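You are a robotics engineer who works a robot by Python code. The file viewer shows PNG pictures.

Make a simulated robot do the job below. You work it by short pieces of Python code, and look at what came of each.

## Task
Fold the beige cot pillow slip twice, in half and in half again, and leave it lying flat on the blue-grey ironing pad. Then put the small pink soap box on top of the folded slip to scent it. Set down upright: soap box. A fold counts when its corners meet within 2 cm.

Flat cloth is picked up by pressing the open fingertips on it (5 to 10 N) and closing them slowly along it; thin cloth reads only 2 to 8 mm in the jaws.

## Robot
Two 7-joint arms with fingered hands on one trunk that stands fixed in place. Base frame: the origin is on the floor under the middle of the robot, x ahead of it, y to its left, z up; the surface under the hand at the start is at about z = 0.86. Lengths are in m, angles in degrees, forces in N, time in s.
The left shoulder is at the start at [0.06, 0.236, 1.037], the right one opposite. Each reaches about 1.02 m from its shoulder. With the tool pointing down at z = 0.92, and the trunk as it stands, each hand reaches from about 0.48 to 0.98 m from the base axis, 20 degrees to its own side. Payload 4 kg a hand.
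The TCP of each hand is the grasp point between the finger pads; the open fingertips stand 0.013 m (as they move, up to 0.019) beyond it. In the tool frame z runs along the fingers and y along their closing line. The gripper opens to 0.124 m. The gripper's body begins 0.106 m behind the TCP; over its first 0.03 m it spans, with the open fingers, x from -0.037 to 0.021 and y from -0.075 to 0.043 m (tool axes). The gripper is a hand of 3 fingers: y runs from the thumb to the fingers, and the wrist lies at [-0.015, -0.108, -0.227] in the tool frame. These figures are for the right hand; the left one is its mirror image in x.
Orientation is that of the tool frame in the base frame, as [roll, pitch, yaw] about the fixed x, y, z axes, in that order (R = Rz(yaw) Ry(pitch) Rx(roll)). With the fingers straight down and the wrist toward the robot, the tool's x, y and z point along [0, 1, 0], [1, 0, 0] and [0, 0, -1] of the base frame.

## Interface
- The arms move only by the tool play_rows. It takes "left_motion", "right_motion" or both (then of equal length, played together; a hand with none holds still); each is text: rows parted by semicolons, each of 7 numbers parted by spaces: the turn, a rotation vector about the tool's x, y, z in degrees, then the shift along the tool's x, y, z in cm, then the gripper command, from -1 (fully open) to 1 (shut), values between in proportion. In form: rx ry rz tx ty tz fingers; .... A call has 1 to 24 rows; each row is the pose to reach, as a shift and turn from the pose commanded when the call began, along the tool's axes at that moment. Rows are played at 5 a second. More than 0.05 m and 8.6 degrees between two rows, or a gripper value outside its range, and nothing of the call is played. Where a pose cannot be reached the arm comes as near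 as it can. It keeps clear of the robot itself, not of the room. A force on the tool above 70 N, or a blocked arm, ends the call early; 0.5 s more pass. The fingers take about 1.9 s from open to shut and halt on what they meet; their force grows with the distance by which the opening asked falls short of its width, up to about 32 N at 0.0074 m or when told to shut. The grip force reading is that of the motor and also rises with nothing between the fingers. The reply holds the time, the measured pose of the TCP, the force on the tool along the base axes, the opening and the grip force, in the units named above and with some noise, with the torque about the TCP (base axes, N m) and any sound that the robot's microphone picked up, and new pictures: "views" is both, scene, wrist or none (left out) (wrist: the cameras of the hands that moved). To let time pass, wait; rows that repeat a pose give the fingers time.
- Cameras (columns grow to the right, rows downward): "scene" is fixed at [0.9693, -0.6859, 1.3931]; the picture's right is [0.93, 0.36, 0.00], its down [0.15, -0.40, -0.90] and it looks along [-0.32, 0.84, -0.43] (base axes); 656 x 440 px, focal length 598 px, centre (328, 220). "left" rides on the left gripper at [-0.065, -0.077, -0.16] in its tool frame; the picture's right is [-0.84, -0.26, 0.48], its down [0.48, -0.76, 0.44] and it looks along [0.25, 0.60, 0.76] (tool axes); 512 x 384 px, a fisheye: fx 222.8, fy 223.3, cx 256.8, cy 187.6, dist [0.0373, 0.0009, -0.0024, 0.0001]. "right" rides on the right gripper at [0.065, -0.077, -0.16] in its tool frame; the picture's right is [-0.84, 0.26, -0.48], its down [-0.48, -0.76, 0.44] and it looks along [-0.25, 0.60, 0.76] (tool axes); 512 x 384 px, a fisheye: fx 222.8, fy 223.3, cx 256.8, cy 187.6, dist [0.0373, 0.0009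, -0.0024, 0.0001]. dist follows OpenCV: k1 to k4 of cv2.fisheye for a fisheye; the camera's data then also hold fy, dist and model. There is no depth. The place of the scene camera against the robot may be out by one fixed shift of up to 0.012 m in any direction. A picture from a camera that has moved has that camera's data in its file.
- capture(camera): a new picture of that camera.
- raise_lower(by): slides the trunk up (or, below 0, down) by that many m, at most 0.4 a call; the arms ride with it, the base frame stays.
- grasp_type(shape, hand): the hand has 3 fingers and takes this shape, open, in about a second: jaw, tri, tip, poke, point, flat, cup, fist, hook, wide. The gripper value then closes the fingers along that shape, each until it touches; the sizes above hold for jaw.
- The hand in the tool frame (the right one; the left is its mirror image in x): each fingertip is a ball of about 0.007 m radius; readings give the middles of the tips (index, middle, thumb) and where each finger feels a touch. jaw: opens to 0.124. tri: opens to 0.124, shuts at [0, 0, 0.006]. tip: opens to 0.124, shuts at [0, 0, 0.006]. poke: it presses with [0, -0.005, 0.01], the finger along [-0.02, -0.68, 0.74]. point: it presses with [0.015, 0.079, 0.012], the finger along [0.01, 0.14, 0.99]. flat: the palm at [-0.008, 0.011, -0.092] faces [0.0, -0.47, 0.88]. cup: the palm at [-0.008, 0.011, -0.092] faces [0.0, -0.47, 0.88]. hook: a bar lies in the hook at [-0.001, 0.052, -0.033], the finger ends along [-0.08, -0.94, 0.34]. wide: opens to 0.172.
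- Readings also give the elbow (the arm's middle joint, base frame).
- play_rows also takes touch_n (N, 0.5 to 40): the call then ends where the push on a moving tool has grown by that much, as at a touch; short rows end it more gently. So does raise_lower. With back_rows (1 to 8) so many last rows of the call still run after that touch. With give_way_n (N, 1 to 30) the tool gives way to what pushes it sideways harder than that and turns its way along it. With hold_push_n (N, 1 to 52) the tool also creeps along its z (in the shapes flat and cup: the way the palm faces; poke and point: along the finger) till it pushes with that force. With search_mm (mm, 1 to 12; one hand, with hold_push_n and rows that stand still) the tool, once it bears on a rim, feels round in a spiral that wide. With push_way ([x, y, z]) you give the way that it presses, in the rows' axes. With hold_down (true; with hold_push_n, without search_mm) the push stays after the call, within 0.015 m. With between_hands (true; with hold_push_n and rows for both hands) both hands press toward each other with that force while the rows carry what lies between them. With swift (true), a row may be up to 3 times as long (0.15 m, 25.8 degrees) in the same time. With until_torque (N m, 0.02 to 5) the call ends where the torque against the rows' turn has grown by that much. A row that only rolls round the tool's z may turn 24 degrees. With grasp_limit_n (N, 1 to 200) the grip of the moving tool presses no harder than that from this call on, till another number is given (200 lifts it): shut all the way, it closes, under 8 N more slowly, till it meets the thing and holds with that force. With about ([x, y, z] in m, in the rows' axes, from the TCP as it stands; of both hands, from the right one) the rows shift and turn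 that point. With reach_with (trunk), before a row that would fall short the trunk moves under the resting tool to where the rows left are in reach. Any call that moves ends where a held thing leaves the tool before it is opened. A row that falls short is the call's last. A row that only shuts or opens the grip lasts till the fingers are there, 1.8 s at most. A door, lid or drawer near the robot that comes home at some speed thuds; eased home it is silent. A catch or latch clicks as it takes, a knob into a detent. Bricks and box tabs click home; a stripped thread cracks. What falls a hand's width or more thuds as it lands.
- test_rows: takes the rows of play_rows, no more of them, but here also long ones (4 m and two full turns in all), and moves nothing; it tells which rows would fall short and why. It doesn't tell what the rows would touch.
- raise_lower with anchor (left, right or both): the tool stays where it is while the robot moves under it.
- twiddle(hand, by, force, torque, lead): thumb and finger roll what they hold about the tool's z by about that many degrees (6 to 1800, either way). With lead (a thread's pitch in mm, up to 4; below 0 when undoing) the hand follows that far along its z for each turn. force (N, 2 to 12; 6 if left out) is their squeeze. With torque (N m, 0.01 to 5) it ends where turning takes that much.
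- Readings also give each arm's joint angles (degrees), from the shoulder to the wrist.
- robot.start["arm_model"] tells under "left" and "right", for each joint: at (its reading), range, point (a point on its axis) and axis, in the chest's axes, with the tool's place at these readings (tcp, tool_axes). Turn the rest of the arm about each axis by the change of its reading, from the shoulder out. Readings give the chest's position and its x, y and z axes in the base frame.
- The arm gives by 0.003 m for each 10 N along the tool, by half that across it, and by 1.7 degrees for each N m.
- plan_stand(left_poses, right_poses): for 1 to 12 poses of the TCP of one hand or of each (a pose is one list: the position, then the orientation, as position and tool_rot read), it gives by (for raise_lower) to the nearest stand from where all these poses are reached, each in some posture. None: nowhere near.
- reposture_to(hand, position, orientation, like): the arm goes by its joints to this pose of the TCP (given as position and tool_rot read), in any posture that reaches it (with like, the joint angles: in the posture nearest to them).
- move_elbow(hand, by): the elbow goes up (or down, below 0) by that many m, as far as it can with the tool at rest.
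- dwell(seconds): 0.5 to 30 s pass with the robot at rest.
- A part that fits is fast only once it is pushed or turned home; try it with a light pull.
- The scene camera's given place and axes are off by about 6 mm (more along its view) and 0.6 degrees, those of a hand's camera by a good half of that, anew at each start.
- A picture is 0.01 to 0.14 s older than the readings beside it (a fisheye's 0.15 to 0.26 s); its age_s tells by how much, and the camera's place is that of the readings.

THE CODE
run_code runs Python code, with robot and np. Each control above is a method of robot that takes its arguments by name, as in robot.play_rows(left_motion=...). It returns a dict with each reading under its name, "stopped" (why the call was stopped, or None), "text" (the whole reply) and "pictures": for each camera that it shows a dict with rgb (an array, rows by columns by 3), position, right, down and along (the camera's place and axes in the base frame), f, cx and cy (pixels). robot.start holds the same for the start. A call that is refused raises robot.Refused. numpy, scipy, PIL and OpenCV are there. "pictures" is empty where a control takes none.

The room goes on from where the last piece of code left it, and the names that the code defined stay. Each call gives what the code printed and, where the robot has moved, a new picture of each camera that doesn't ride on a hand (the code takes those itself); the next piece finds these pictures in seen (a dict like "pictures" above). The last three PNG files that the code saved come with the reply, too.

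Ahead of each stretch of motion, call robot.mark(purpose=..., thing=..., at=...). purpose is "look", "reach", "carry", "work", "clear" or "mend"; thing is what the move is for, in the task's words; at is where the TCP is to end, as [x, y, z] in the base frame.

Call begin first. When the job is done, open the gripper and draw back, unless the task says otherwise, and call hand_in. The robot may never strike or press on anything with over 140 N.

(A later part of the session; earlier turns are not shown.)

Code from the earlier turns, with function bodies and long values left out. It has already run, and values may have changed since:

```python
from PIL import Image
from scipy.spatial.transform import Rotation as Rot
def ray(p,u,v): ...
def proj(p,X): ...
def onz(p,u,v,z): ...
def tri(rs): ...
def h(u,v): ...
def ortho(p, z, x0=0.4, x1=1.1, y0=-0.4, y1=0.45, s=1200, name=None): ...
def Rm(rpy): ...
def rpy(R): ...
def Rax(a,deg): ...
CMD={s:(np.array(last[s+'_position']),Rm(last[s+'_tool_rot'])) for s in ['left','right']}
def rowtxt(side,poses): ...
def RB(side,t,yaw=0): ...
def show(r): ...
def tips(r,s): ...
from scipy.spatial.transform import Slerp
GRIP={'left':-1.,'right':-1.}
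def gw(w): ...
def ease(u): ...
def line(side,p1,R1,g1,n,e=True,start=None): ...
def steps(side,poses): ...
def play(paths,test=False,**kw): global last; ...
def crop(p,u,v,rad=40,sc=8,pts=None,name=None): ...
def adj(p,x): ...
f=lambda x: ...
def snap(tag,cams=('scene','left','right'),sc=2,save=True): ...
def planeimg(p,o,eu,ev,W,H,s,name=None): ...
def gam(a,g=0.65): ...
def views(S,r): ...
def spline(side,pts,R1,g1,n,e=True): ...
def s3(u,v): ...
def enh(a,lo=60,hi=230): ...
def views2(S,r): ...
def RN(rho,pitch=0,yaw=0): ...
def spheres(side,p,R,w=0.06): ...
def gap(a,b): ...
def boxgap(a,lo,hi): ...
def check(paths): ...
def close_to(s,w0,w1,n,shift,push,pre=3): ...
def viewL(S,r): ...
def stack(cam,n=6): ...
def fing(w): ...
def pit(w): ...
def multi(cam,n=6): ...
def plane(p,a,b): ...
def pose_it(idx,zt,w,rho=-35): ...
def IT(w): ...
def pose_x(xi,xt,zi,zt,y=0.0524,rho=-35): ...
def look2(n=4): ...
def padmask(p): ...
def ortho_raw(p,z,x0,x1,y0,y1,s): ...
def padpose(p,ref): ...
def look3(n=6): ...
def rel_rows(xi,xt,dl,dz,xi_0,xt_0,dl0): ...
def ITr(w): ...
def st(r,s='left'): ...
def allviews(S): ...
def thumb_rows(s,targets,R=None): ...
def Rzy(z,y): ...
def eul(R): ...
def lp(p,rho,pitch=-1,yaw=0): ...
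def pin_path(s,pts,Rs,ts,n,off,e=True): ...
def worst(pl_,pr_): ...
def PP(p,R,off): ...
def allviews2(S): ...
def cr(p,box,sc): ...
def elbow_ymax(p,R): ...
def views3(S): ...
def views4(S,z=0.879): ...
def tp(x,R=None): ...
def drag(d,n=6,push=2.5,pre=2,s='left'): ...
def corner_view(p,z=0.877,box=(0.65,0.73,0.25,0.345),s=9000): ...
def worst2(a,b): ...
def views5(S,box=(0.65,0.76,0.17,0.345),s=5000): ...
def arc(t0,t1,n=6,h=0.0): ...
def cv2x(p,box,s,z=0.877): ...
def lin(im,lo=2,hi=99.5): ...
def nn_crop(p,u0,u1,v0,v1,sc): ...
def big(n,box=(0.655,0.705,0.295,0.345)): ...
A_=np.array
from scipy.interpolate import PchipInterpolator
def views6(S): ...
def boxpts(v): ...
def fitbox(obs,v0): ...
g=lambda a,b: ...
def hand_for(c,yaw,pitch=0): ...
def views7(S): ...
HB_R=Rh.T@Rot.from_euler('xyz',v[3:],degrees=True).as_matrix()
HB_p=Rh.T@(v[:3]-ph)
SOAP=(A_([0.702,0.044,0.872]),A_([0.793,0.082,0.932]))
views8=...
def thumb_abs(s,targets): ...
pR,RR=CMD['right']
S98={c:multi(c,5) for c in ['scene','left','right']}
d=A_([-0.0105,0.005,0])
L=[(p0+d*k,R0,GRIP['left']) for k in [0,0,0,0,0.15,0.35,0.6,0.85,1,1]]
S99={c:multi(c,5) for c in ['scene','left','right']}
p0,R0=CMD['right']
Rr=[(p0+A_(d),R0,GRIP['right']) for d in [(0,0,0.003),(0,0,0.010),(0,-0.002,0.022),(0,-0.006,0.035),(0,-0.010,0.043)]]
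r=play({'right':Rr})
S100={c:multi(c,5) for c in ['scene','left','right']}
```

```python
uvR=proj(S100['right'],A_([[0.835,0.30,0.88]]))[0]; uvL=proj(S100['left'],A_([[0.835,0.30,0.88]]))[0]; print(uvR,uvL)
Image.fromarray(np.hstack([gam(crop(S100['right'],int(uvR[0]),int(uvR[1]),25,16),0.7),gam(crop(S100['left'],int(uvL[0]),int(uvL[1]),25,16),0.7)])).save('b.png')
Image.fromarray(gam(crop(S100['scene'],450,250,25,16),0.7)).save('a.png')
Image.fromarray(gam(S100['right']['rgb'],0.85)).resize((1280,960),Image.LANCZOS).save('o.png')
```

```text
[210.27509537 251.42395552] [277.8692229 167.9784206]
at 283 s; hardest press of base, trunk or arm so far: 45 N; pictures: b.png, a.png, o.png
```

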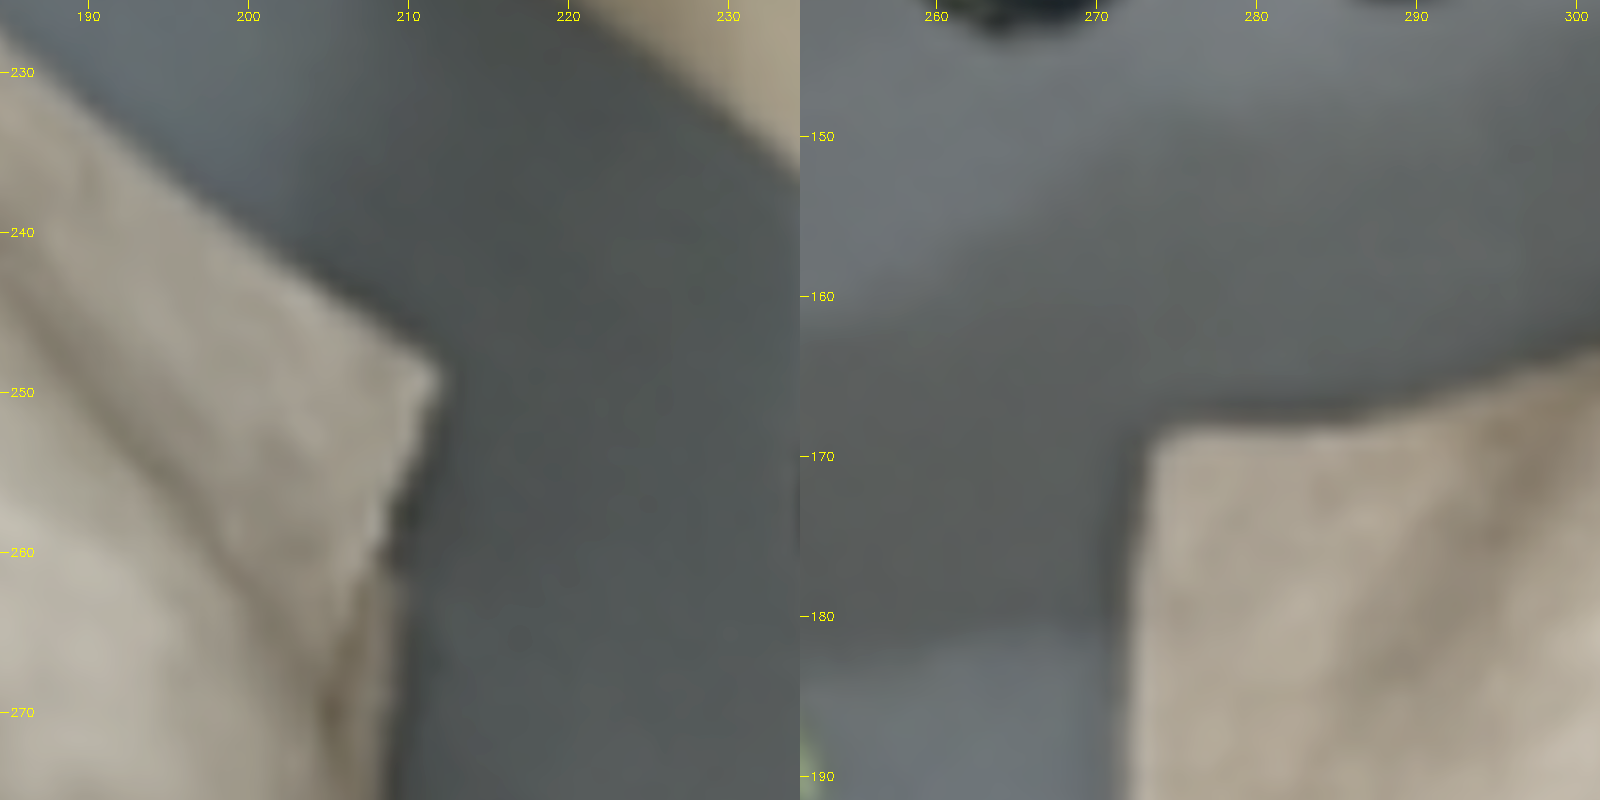

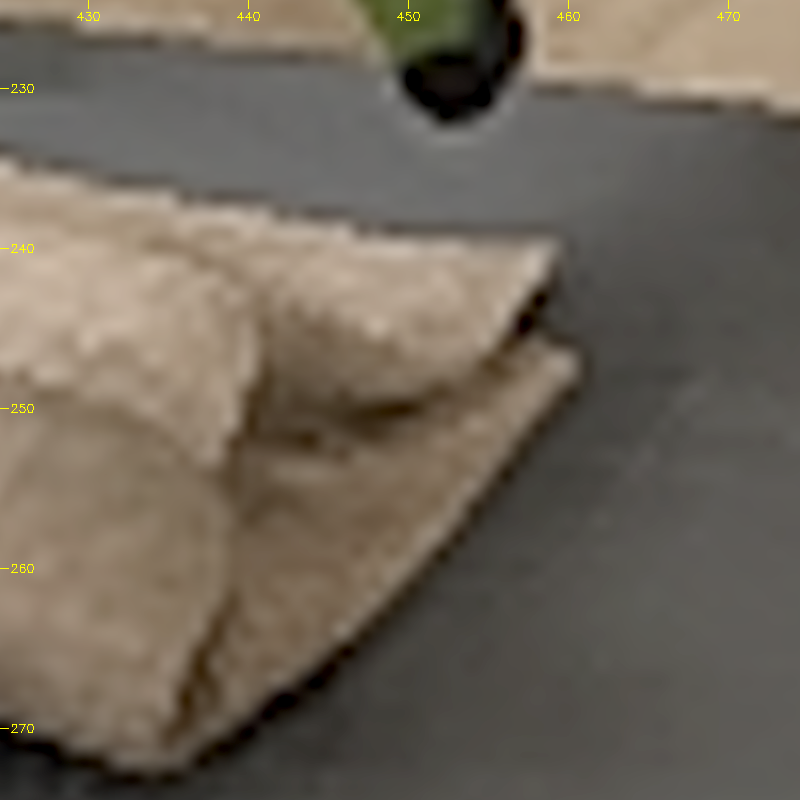

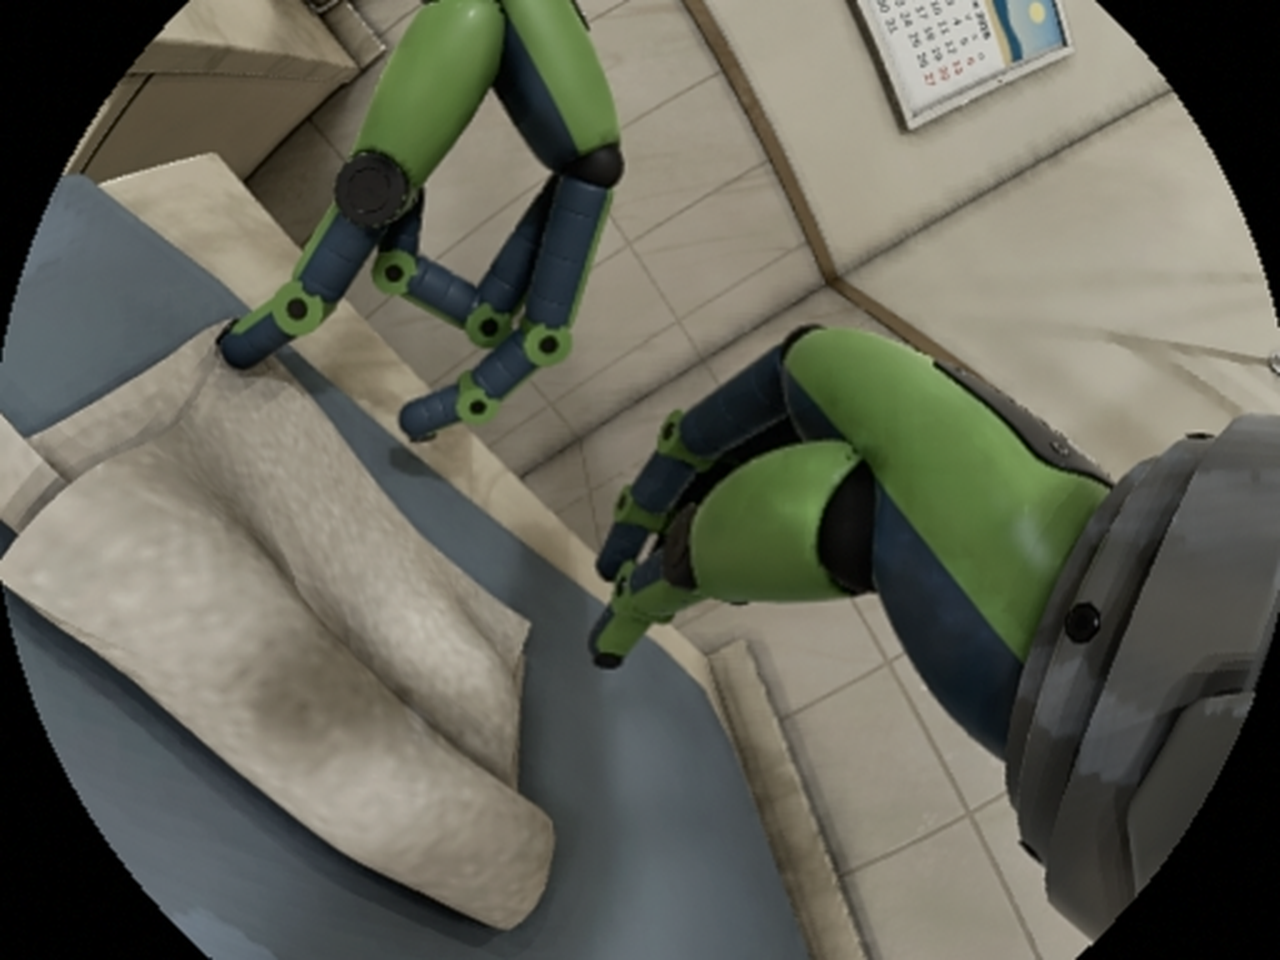

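```python
Cc,e=tri([ray(S100['scene'],459.5,239.4),ray(S100['left'],273.3,168.3),ray(S100['right'],212.3,248.3)]); print('C',Cc,e)
C2,e=tri([ray(S100['left'],273.3,168.3),ray(S100['right'],212.3,248.3)]); print('C hands',C2,e, proj(S100['scene'],C2[None]))
for z in [0.873,0.875,0.877,0.88]:
    D=onz(S100['scene'],461,247,z); print(z,np.round(D,4),'dist',np.round(np.linalg.norm(D-Cc),4), 'in right cam',proj(S100['right'],D[None]).round(1),'left',proj(S100['left'],D[None]).round(1))
print(onz(S100['right'],209.3,261,0.875),onz(S100['right'],209.3,261,0.878))
# loop crest height
```

```text
C [0.83367147 0.30383654 0.88275567] [np.float64(0.0013612974455772175), np.float64(0.0016098673625375085), np.float64(0.0018199522660785213)]
C hands [0.83848924 0.30616731 0.8801818 ] [np.float64(4.906934400838065e-05), np.float64(4.906934400851681e-05)] [[463.02547235 240.38560106]]
0.873 [0.8378 0.293  0.873 ] dist 0.0151 in right cam [[207.1 260.8]] left [[284.4 169. ]]
0.875 [0.8383 0.2892 0.875 ] dist 0.0172 in right cam [[209.1 263.3]] left [[286.5 166.6]]
0.877 [0.8388 0.2854 0.877 ] dist 0.02 in right cam [[211.1 265.8]] left [[288.5 164.1]]
0.88 [0.8395 0.2796 0.88  ] dist 0.0251 in right cam [[214.2 269.7]] left [[291.7 160.5]]
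[0.83886988 0.29235841 0.875     ] [0.83508317 0.28886412 0.878     ]
at 283 s; hardest press of base, trunk or arm so far: 45 N; pictures: none, as the robot has not moved
```

```python
def rayo(p,x,y,z=0.879):
    o=A_(p['position']); d=A_([x,y,z])-o; return o,d/np.linalg.norm(d)
print(tri([rayo(S100['left'],0.849,0.196),rayo(S100['right'],0.842,0.218)]))
print(tri([rayo(S100['left'],0.849,0.196),rayo(S100['right'],0.842,0.218),ray(S100['scene'],436,252.5)]))
print('far bump',tri([rayo(S100['left'],0.831,0.249),ray(S100['scene'],439,241.5)]))
print('near crest',tri([rayo(S100['left'],0.690,0.222),ray(S100['scene'],362,235)]))
print(SOAP,HB_R,HB_p)
```

```text
(array([0.81297818, 0.20595078, 0.90012036]), [np.float64(0.000522881269676765), np.float64(0.0005228812696770031)])
(array([0.80998644, 0.20558839, 0.90152684]), [np.float64(0.001023585937001587), np.float64(0.001303986968996469), np.float64(0.0011386937888156236)])
far bump (array([0.80386526, 0.25172472, 0.89695026]), [np.float64(0.001307738982597598), np.float64(0.0013077389825976507)])
near crest (array([0.67314706, 0.22763516, 0.89991033]), [np.float64(0.002046309936048636), np.float64(0.002046309936048665)])
(array([0.702, 0.044, 0.872]), array([0.793, 0.082, 0.932])) [[-0.91506043  0.00212275 -0.40331117]
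 [-0.09274092  0.97208254  0.21553342]
 [ 0.39250927  0.23462955 -0.8893174 ]] [0.00212756 0.00203657 0.01365765]
at 283 s; hardest press of base, trunk or arm so far: 45 N; pictures: none, as the robot has not moved
```

```python
vB=A_([0.747,0.063,0.902,0,0,-4.])
B_=boxpts(vB); P=A_(list(B_.values()))
Image.fromarray(crop(S100['scene'],375,287,40,12,P)).save('a.png')
Image.fromarray(crop(S100['left'],478,122,50,10,P)).save('b.png')
for k,v in B_.items(): print(k,proj(S100['scene'],v[None])[0].round(1),proj(S100['left'],v[None])[0].round(1))
print(hand_for(vB[:3],-4), Rot.from_matrix(hand_for(vB[:3],-4)[1]).as_euler('xyz',degrees=True))
```

```text
(-1, -1, -1) [344.7 302.3] [511.7 156. ]
(-1, -1, 1) [344.9 268.4] [520.8 102. ]
(-1, 1, -1) [352.4 292.7] [494.2 164.5]
(-1, 1, 1) [352.8 259.5] [502.8 108.8]
(1, -1, -1) [398.8 316. ] [462.9 120.5]
(1, -1, 1) [400.6 281.2] [462.4  75.6]
(1, 1, -1) [405.3 305.7] [446.2 126.6]
(1, 1, 1) [407.3 271.6] [444.4  80.8]
(array([0.74342087, 0.05804888, 0.9145651 ]), array([[-0.91268331, -0.02470595,  0.40792007],
       [ 0.06594897,  0.97618388,  0.20667794],
       [-0.40331117,  0.21553342, -0.8893174 ]])) [166.37657596  23.78533972 175.86708571]
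at 283 s; hardest press of base, trunk or arm so far: 45 N; pictures: a.png, b.png
```

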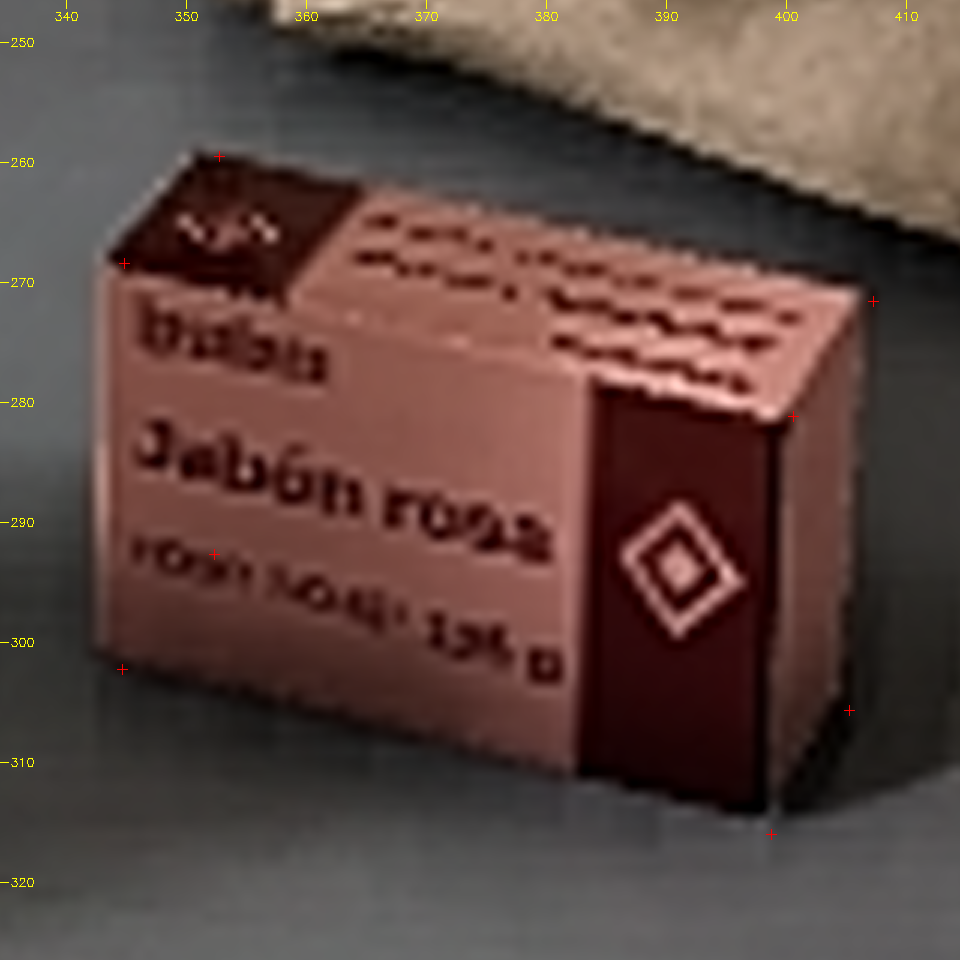

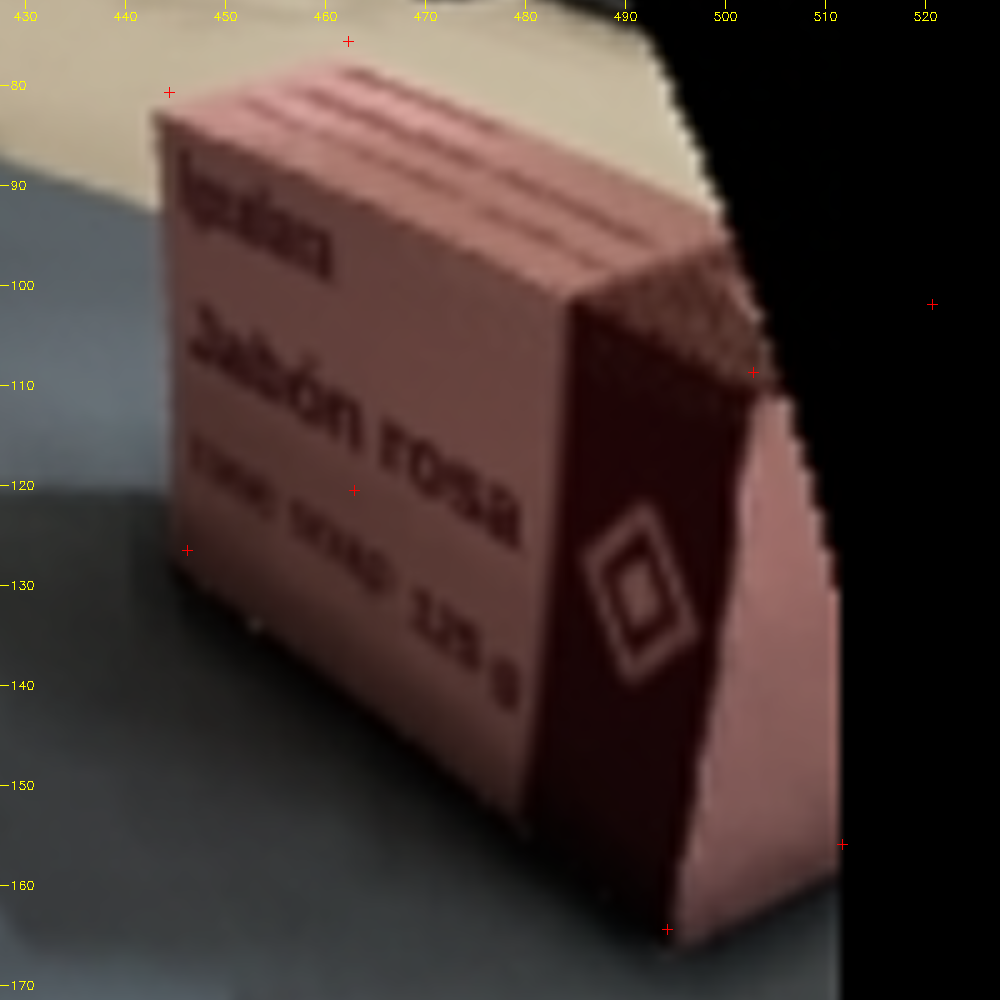

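```python
cB=A_([0.7455,0.0632,0.902])
pG,RG=hand_for(cB,-4)
print(pG, gw(0.062))
p0,R0=CMD['right']
W=A_([p0,[0.807,0.225,0.965],[0.768,0.125,0.988],[0.746,0.068,0.978],[pG[0],pG[1],0.950],pG])
d=np.r_[0,np.cumsum(np.linalg.norm(np.diff(W,axis=0),axis=1))]; d/=d[-1]
cs=PchipInterpolator(d,W); n=16; s=ease(np.arange(1,n+1)/n)
sl=Slerp([0,1],Rot.from_matrix([R0,RG]))
Rr=[(cs(k),sl(min(k/0.78,1)).as_matrix(),GRIP['right']+(gw(0.062)-GRIP['right'])*min(k/0.6,1)) for k in s]
check({'right':Rr})
for p,R,g_ in Rr:
    w=(1-g_)*0.062
    print(np.round(p,3),round(w,3),'thumb',np.round(p+R@A_([0,-w/2-.007,0.006]),3),'idx',np.round(p+R@A_([0.008,w/2+.007,0.005]),3),'mid',np.round(p+R@A_([-0.009,w/2+.007,0.005]),3))
play({'right':Rr},test=True);
```

```text
[0.74192087 0.05824888 0.9145651 ] 0.0
hands [0.052 0.056 0.065 0.078 0.093 0.106 0.12  0.136 0.151 0.162 0.17  0.177
 0.181 0.184 0.187 0.187]
right {'soap': np.float64(0.006), 'iron': np.float64(0.131), 'handle': np.float64(0.101)} top(body) 0.047
[0.821 0.274 0.94 ] 0.013 thumb [0.824 0.265 0.928] idx [0.816 0.29  0.939] mid [0.831 0.286 0.946]
[0.819 0.266 0.944] 0.015 thumb [0.822 0.256 0.933] idx [0.814 0.283 0.944] mid [0.829 0.279 0.951]
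[0.815 0.253 0.952] 0.02 thumb [0.818 0.241 0.94 ] idx [0.811 0.272 0.953] mid [0.826 0.268 0.96 ]
[0.81  0.234 0.961] 0.026 thumb [0.813 0.219 0.948] idx [0.805 0.256 0.963] mid [0.82  0.252 0.97 ]
[0.803 0.212 0.969] 0.033 thumb [0.806 0.193 0.955] idx [0.798 0.237 0.971] mid [0.813 0.234 0.978]
[0.794 0.19  0.976] 0.04 thumb [0.797 0.167 0.961] idx [0.789 0.218 0.979] mid [0.804 0.215 0.986]
[0.785 0.167 0.983] 0.047 thumb [0.788 0.141 0.967] idx [0.78  0.199 0.986] mid [0.795 0.196 0.993]
[0.776 0.145 0.987] 0.054 thumb [0.779 0.114 0.971] idx [0.77  0.179 0.99 ] mid [0.786 0.177 0.997]
[0.767 0.122 0.988] 0.061 thumb [0.77  0.088 0.972] idx [0.761 0.16  0.991] mid [0.776 0.158 0.998]
[0.757 0.096 0.986] 0.062 thumb [0.76  0.061 0.971] idx [0.751 0.134 0.988] mid [0.766 0.133 0.995]
[0.748 0.073 0.981] 0.062 thumb [0.751 0.038 0.967] idx [0.742 0.112 0.981] mid [0.757 0.111 0.988]
[0.743 0.061 0.966] 0.062 thumb [0.747 0.025 0.952] idx [0.737 0.1   0.966] mid [0.752 0.099 0.973]
[0.742 0.058 0.943] 0.062 thumb [0.745 0.022 0.929] idx [0.736 0.097 0.943] mid [0.751 0.096 0.95 ]
[0.742 0.058 0.927] 0.062 thumb [0.745 0.022 0.914] idx [0.736 0.097 0.928] mid [0.751 0.096 0.935]
[0.742 0.058 0.918] 0.062 thumb [0.745 0.022 0.904] idx [0.736 0.097 0.918] mid [0.751 0.096 0.925]
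[0.742 0.058 0.915] 0.062 thumb [0.745 0.022 0.901] idx [0.736 0.097 0.915] mid [0.751 0.096 0.922]
{'right': (np.float64(0.0279), np.float64(1.93))}
every row is in reach
right fingertips at the last pose, as now bent (base frame): [[0.737, 0.073, 0.909], [0.752, 0.071, 0.916], [0.746, 0.046, 0.904]]
at 283 s; hardest press of base, trunk or arm so far: 45 N; pictures: scene
```

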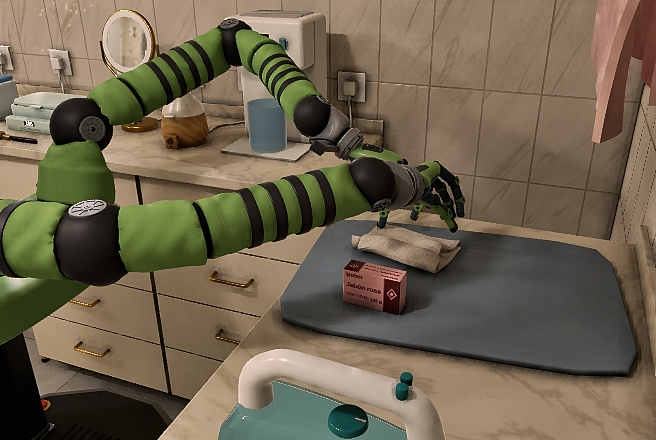

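```python
robot.mark(purpose='reach',thing='soap box',at=[float(x) for x in pG])
r=play({'right':Rr}); st(r,'right'); st(r,'left')
S101={c:multi(c,3) for c in ['scene','left','right']}
Image.fromarray(crop(S101['scene'],385,270,60,8,tips(r,'right'))).save('a.png')
Image.fromarray(gam(S101['right']['rgb'],0.85)).resize((1024,768),Image.LANCZOS).save('o.png')
Image.fromarray(gam(S101['left']['rgb'],0.85)).resize((1024,768),Image.LANCZOS).save('b.png')
```

```text
right idx [0.7361 0.0953 0.9145] thb [0.7455 0.0199 0.9005] w 0.0608 F [0.9, -0.1, -0.1] tq [0.03, 0.0, 0.03] grip 0.1 touch None | None
  pos [0.7419, 0.056, 0.9141] [166.3, 24.0, 175.8] cmd [0.7419 0.0582 0.9146]
left idx [0.7419 0.3241 0.9049] thb [0.6816 0.3168 0.8811] w 0.0489 F [0.8, 0.4, 2.1] tq [0.01, 0.05, -0.03] grip 0.2 touch None | None
  pos [0.7101, 0.3211, 0.8986] [159.8, 7.6, 92.9] cmd [0.7101 0.3214 0.8985]
at 287 s; hardest press of base, trunk or arm so far: 45 N; pictures: scene, a.png, o.png, b.png
```

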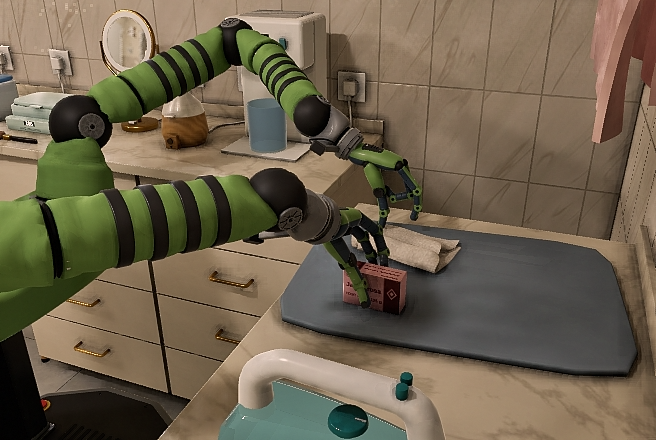

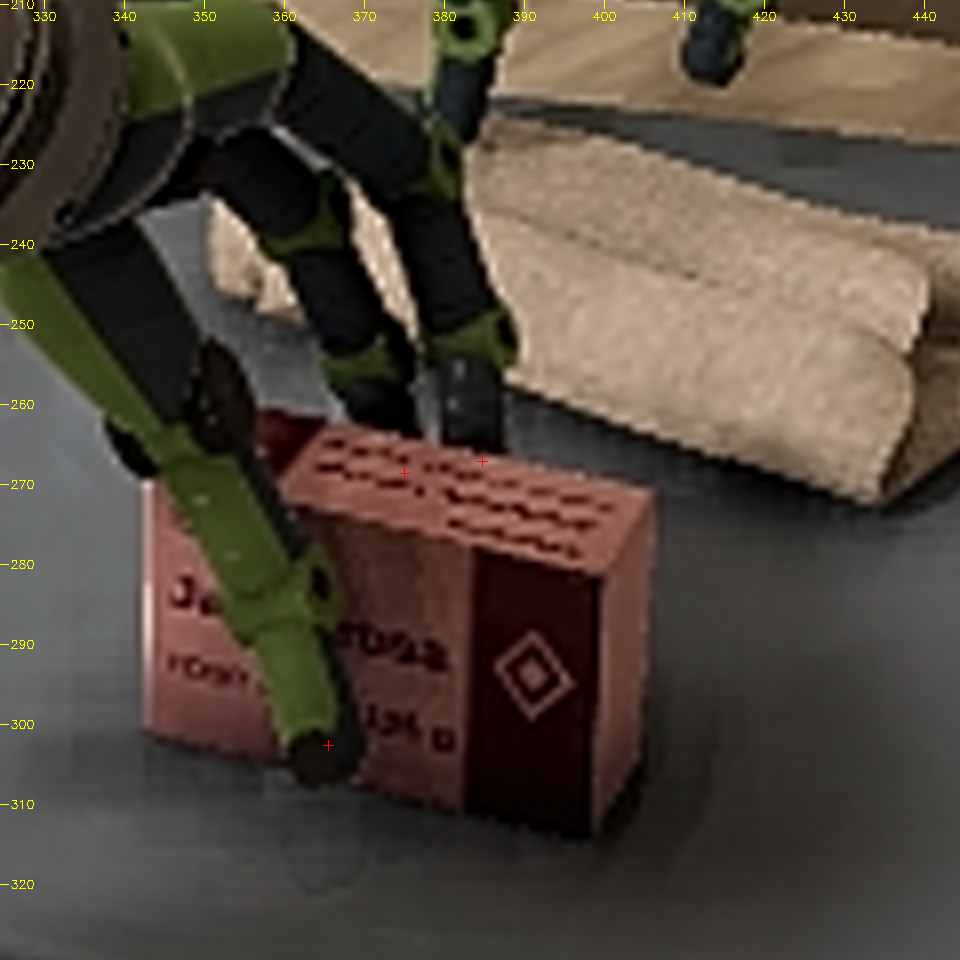

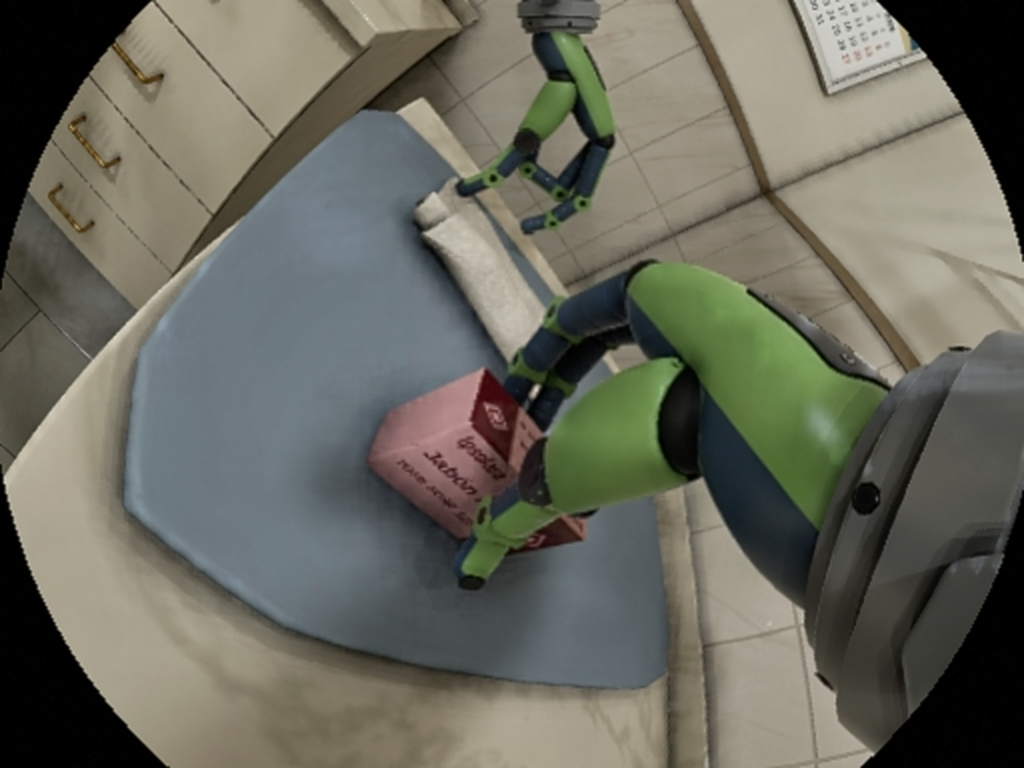

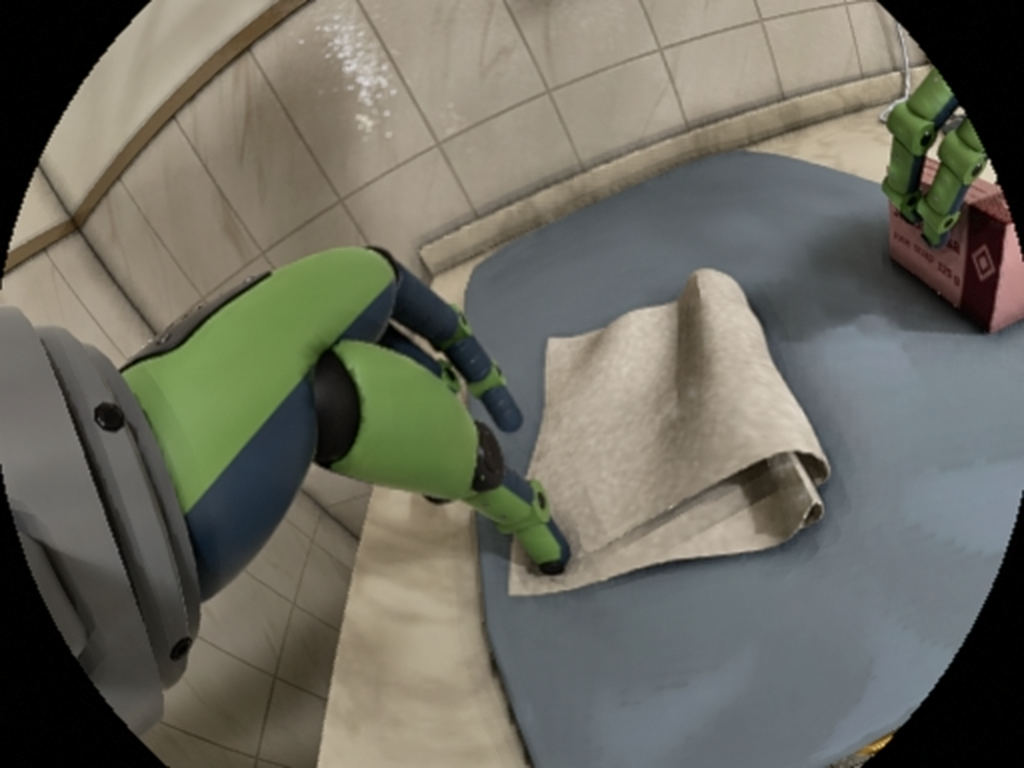

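```python
p0,R0=CMD['right']
p1=p0+A_([0,0.001,0])
Rr=[(p1,R0,gw(0.052)),(p1,R0,gw(0.043)),(p1,R0,1.0)]
robot.mark(purpose='reach',thing='soap box',at=[float(x) for x in p1])
r=play({'right':Rr},grasp_limit_n=12); st(r,'right'); print(r['text'])
S102={c:multi(c,3) for c in ['scene','left','right']}
B_=boxpts(A_([0.7455,0.0632,0.902,0,0,-4.])); P=A_(list(B_.values()))
Image.fromarray(crop(S102['scene'],375,287,40,12,P)).save('a.png')
Image.fromarray(crop(S102['right'],240,230,65,8,P)).save('o.png')
```

```text
right idx [0.7346 0.0849 0.9147] thb [0.745  0.039  0.9033] w 0.0368 F [-1.3, 1.1, 0.6] tq [0.06, -0.06, -0.05] grip 11.9 touch [[0.008, 0.0214, 0.0044], [-0.0094, 0.0218, 0.004], [0.0026, -0.0066, -0.0146]] | None
  pos [0.7403, 0.0586, 0.9159] [166.2, 24.0, 175.9] cmd [0.7419 0.0592 0.9146]
time_s: 289.2
left_position: [0.7097, 0.3213, 0.8984]
left_tool_rot: [159.9, 7.6, 93.0]
left_contact_force: [-0.5, -0.1, 1.8]
left_mean force: [0.43, -0.03, 2.37]
left_torque: [0.0, 0.05, -0.01]
left_width: 0.0475
left_grasp_force: 0.0
left_shape: tip
left_fingertips: [[0.0005, 0.0322, 0.005], [0.0093, -0.0073, -0.0577], [-0.0005, -0.0325, 0.0064]]
left_joint angles: [63.3, 52.6, 71.9, 114.8, 46.1, -41.3, -95.2]
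left_elbow: [0.2375, 0.5672, 1.1639]
right_position: [0.7403, 0.0586, 0.9159]
right_tool_rot: [166.2, 24.0, 175.9]
right_contact_force: [-1.3, 1.1, 0.6]
right_mean force: [-0.28, 0.55, 0.45]
right_torque: [0.06, -0.06, -0.05]
right_width: 0.0368
right_grasp_force: 11.9
right_shape: jaw
right_fingertips: [[0.0074, 0.0256, 0.0042], [-0.0086, 0.0267, 0.0053], [-0.0004, -0.022, 0.009]]
right_touch: [[0.008, 0.0214, 0.0044], [-0.0094, 0.0218, 0.004], [0.0026, -0.0066, -0.0146]]
right_joint angles: [22.0, 69.1, 65.2, 84.5, -59.4, 32.6, -51.6]
right_elbow: [0.4224, -0.3815, 1.1182]
right joints allow a turn about the tool's z of: [20.0, -130.0]
trunk travel left (down, up): [-0.4, 0.19]
chest position: [0.003, -0.0002, 1.0376]
chest axes: [[1.0, 0.0, -0.0024], [0.0, 1.0, -0.0008], [0.0024, 0.0008, 1.0]]
hardest press of base, trunk or arm so far: 45 N
stops so far: 1
at 289 s; hardest press of base, trunk or arm so far: 45 N; pictures: scene, a.png, o.png
```

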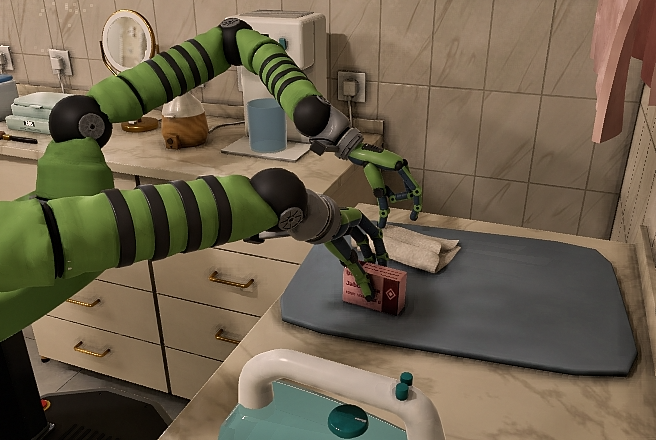

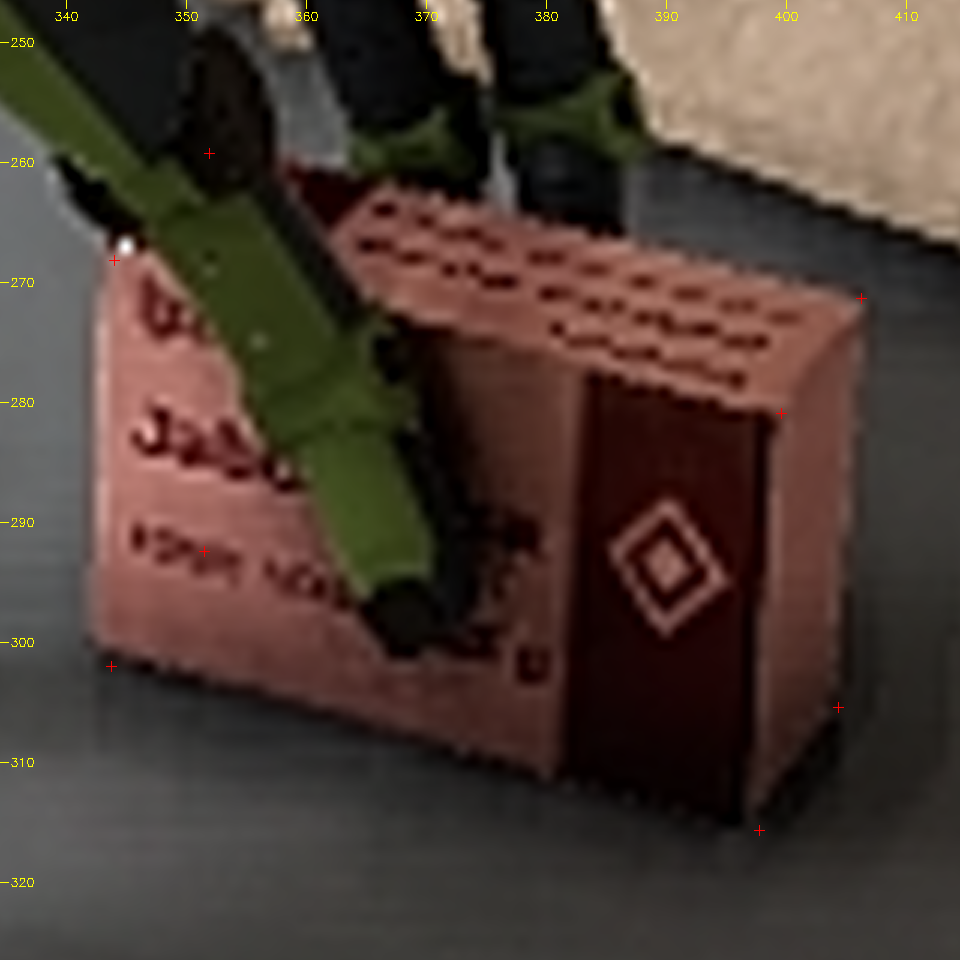

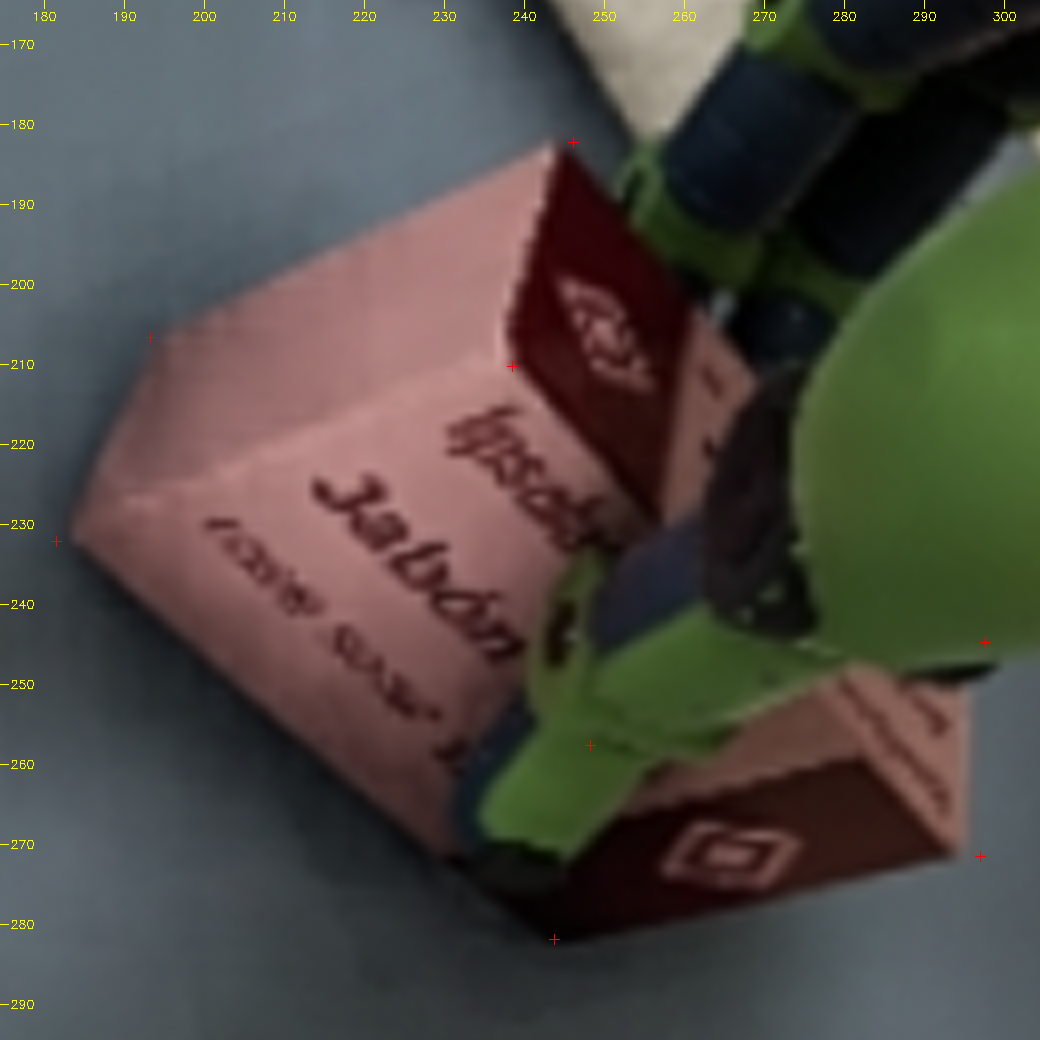

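```python
Rh=Rm(r['right_tool_rot']); ph=A_(r['right_position'])
Rb=Rax([0,0,1],-4.3); cb=A_([0.7452,0.0632,0.9025])
HB_R_old,HB_p_old=HB_R,HB_p
HB_R=Rh.T@Rb; HB_p=Rh.T@(cb-ph); print(HB_p,HB_p_old)
CMD['right']=(CMD['right'][0],CMD['right'][1])
cH=A_([0.753,0.246,0.9415])
pH,RH=hand_for(cH,-9)
p0,R0=CMD['right']
W=A_([p0,p0+[0,0.002,0.02],p0+[0.002,0.04,0.05],[pH[0],pH[1]-0.06,pH[2]+0.016],pH])
d=np.r_[0,np.cumsum(np.linalg.norm(np.diff(W,axis=0),axis=1))]; d/=d[-1]
cs=PchipInterpolator(d,W); n=13; s=ease(np.arange(1,n+1)/n)
sl=Slerp([0,1],Rot.from_matrix([R0,RH]))
Rr=[(cs(k),sl(min(k,1)).as_matrix(),1.0) for k in s]
def check_w(paths,w=0.04):
    check({s_:[(p,R,gw(w)) for p,R,_ in v] for s_,v in paths.items()})
check_w({'right':Rr})
for p,R,_ in Rr: print(np.round(p+R@HB_p-[0,0,0.03],3))
pF,RF=hand_for([0.753,0.236,0.908],-9); check_w({'right':[(pF,RF,1)]}); print(pF,Rot.from_matrix(RF).as_euler('xyz',degrees=True))
play({'right':Rr+[(pF,RF,1.0)]},test=True);
```

```text
[0.00128581 0.00143373 0.01486678] [0.00212756 0.00203657 0.01365765]
hands [0.191 0.188 0.181 0.166 0.151 0.138 0.12  0.098 0.078 0.057 0.042 0.033
 0.03 ]
right {'soap': np.float64(-0.004), 'iron': np.float64(0.135), 'handle': np.float64(0.104)} top(body) 0.052
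[0.747 0.064 0.875]
[0.747 0.065 0.885]
[0.747 0.07  0.899]
[0.748 0.088 0.915]
[0.749 0.108 0.922]
[0.75  0.129 0.925]
[0.752 0.152 0.926]
[0.753 0.174 0.927]
[0.753 0.196 0.927]
[0.753 0.217 0.922]
[0.753 0.233 0.917]
[0.753 0.243 0.913]
[0.753 0.246 0.912]
hands [0.035]
right {'soap': np.float64(0.078), 'iron': np.float64(0.265), 'handle': np.float64(0.27)} top(body) 0.055
[0.74773956 0.23181697 0.9214    ] [166.2  24.  171.2]
{'right': (np.float64(0.035), np.float64(0.47))}
every row is in reach
right fingertips at the last pose, as now bent (base frame): [[0.744, 0.259, 0.919], [0.76, 0.258, 0.926], [0.751, 0.212, 0.908]]
at 289 s; hardest press of base, trunk or arm so far: 45 N; pictures: scene
```

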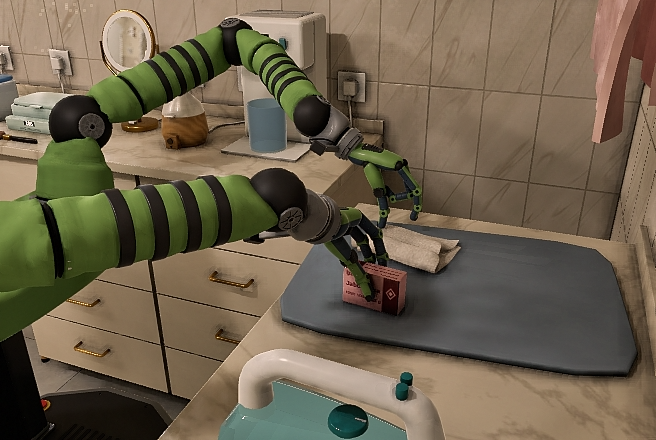

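```python
robot.mark(purpose='carry',thing='soap box',at=[float(x) for x in pF])
r=play({'right':Rr}); st(r,'right'); st(r,'left')
S103={c:multi(c,4) for c in ['scene','left','right']}
def boxnow(r):
    Rh=Rm(r['right_tool_rot']); ph=A_(r['right_position'])
    return np.r_[ph+Rh@HB_p,Rot.from_matrix(Rh@HB_R).as_euler('xyz',degrees=True)]
vb=boxnow(r); print(vb); P=A_(list(boxpts(vb).values()))
Image.fromarray(gam(crop(S103['scene'],410,230,62,8,P),0.8)).save('a.png')
Image.fromarray(crop(S103['right'],240,230,65,8,P)).save('o.png')
Image.fromarray(crop(S103['left'],340,200,100,5,P)).save('b.png')
```

```text
right idx [0.7437 0.2684 0.9537] thb [0.7504 0.2217 0.9423] w 0.0363 F [0.3, -0.5, -0.7] tq [-0.04, 0.04, 0.01] grip 12.1 touch [[0.0081, 0.0224, 0.004], [-0.0087, 0.022, 0.0041], [0.0026, -0.0052, -0.0153]] | None
  pos [0.7473, 0.2417, 0.9549] [166.4, 24.0, 171.4] cmd [0.7477 0.2418 0.9549]
left idx [0.7415 0.3247 0.905 ] thb [0.6813 0.3176 0.8806] w 0.0491 F [-0.4, 0.2, 2.0] tq [-0.02, 0.08, -0.02] grip 0.1 touch None | None
  pos [0.7097, 0.3217, 0.8986] [159.7, 7.6, 92.9] cmd [0.7101 0.3214 0.8985]
[ 7.52545343e-01  2.45851647e-01  9.41484330e-01 -1.82707464e-01
 -7.67474772e-04 -8.88134617e+00]
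at 292 s; hardest press of base, trunk or arm so far: 45 N; pictures: scene, a.png, o.png, b.png
```

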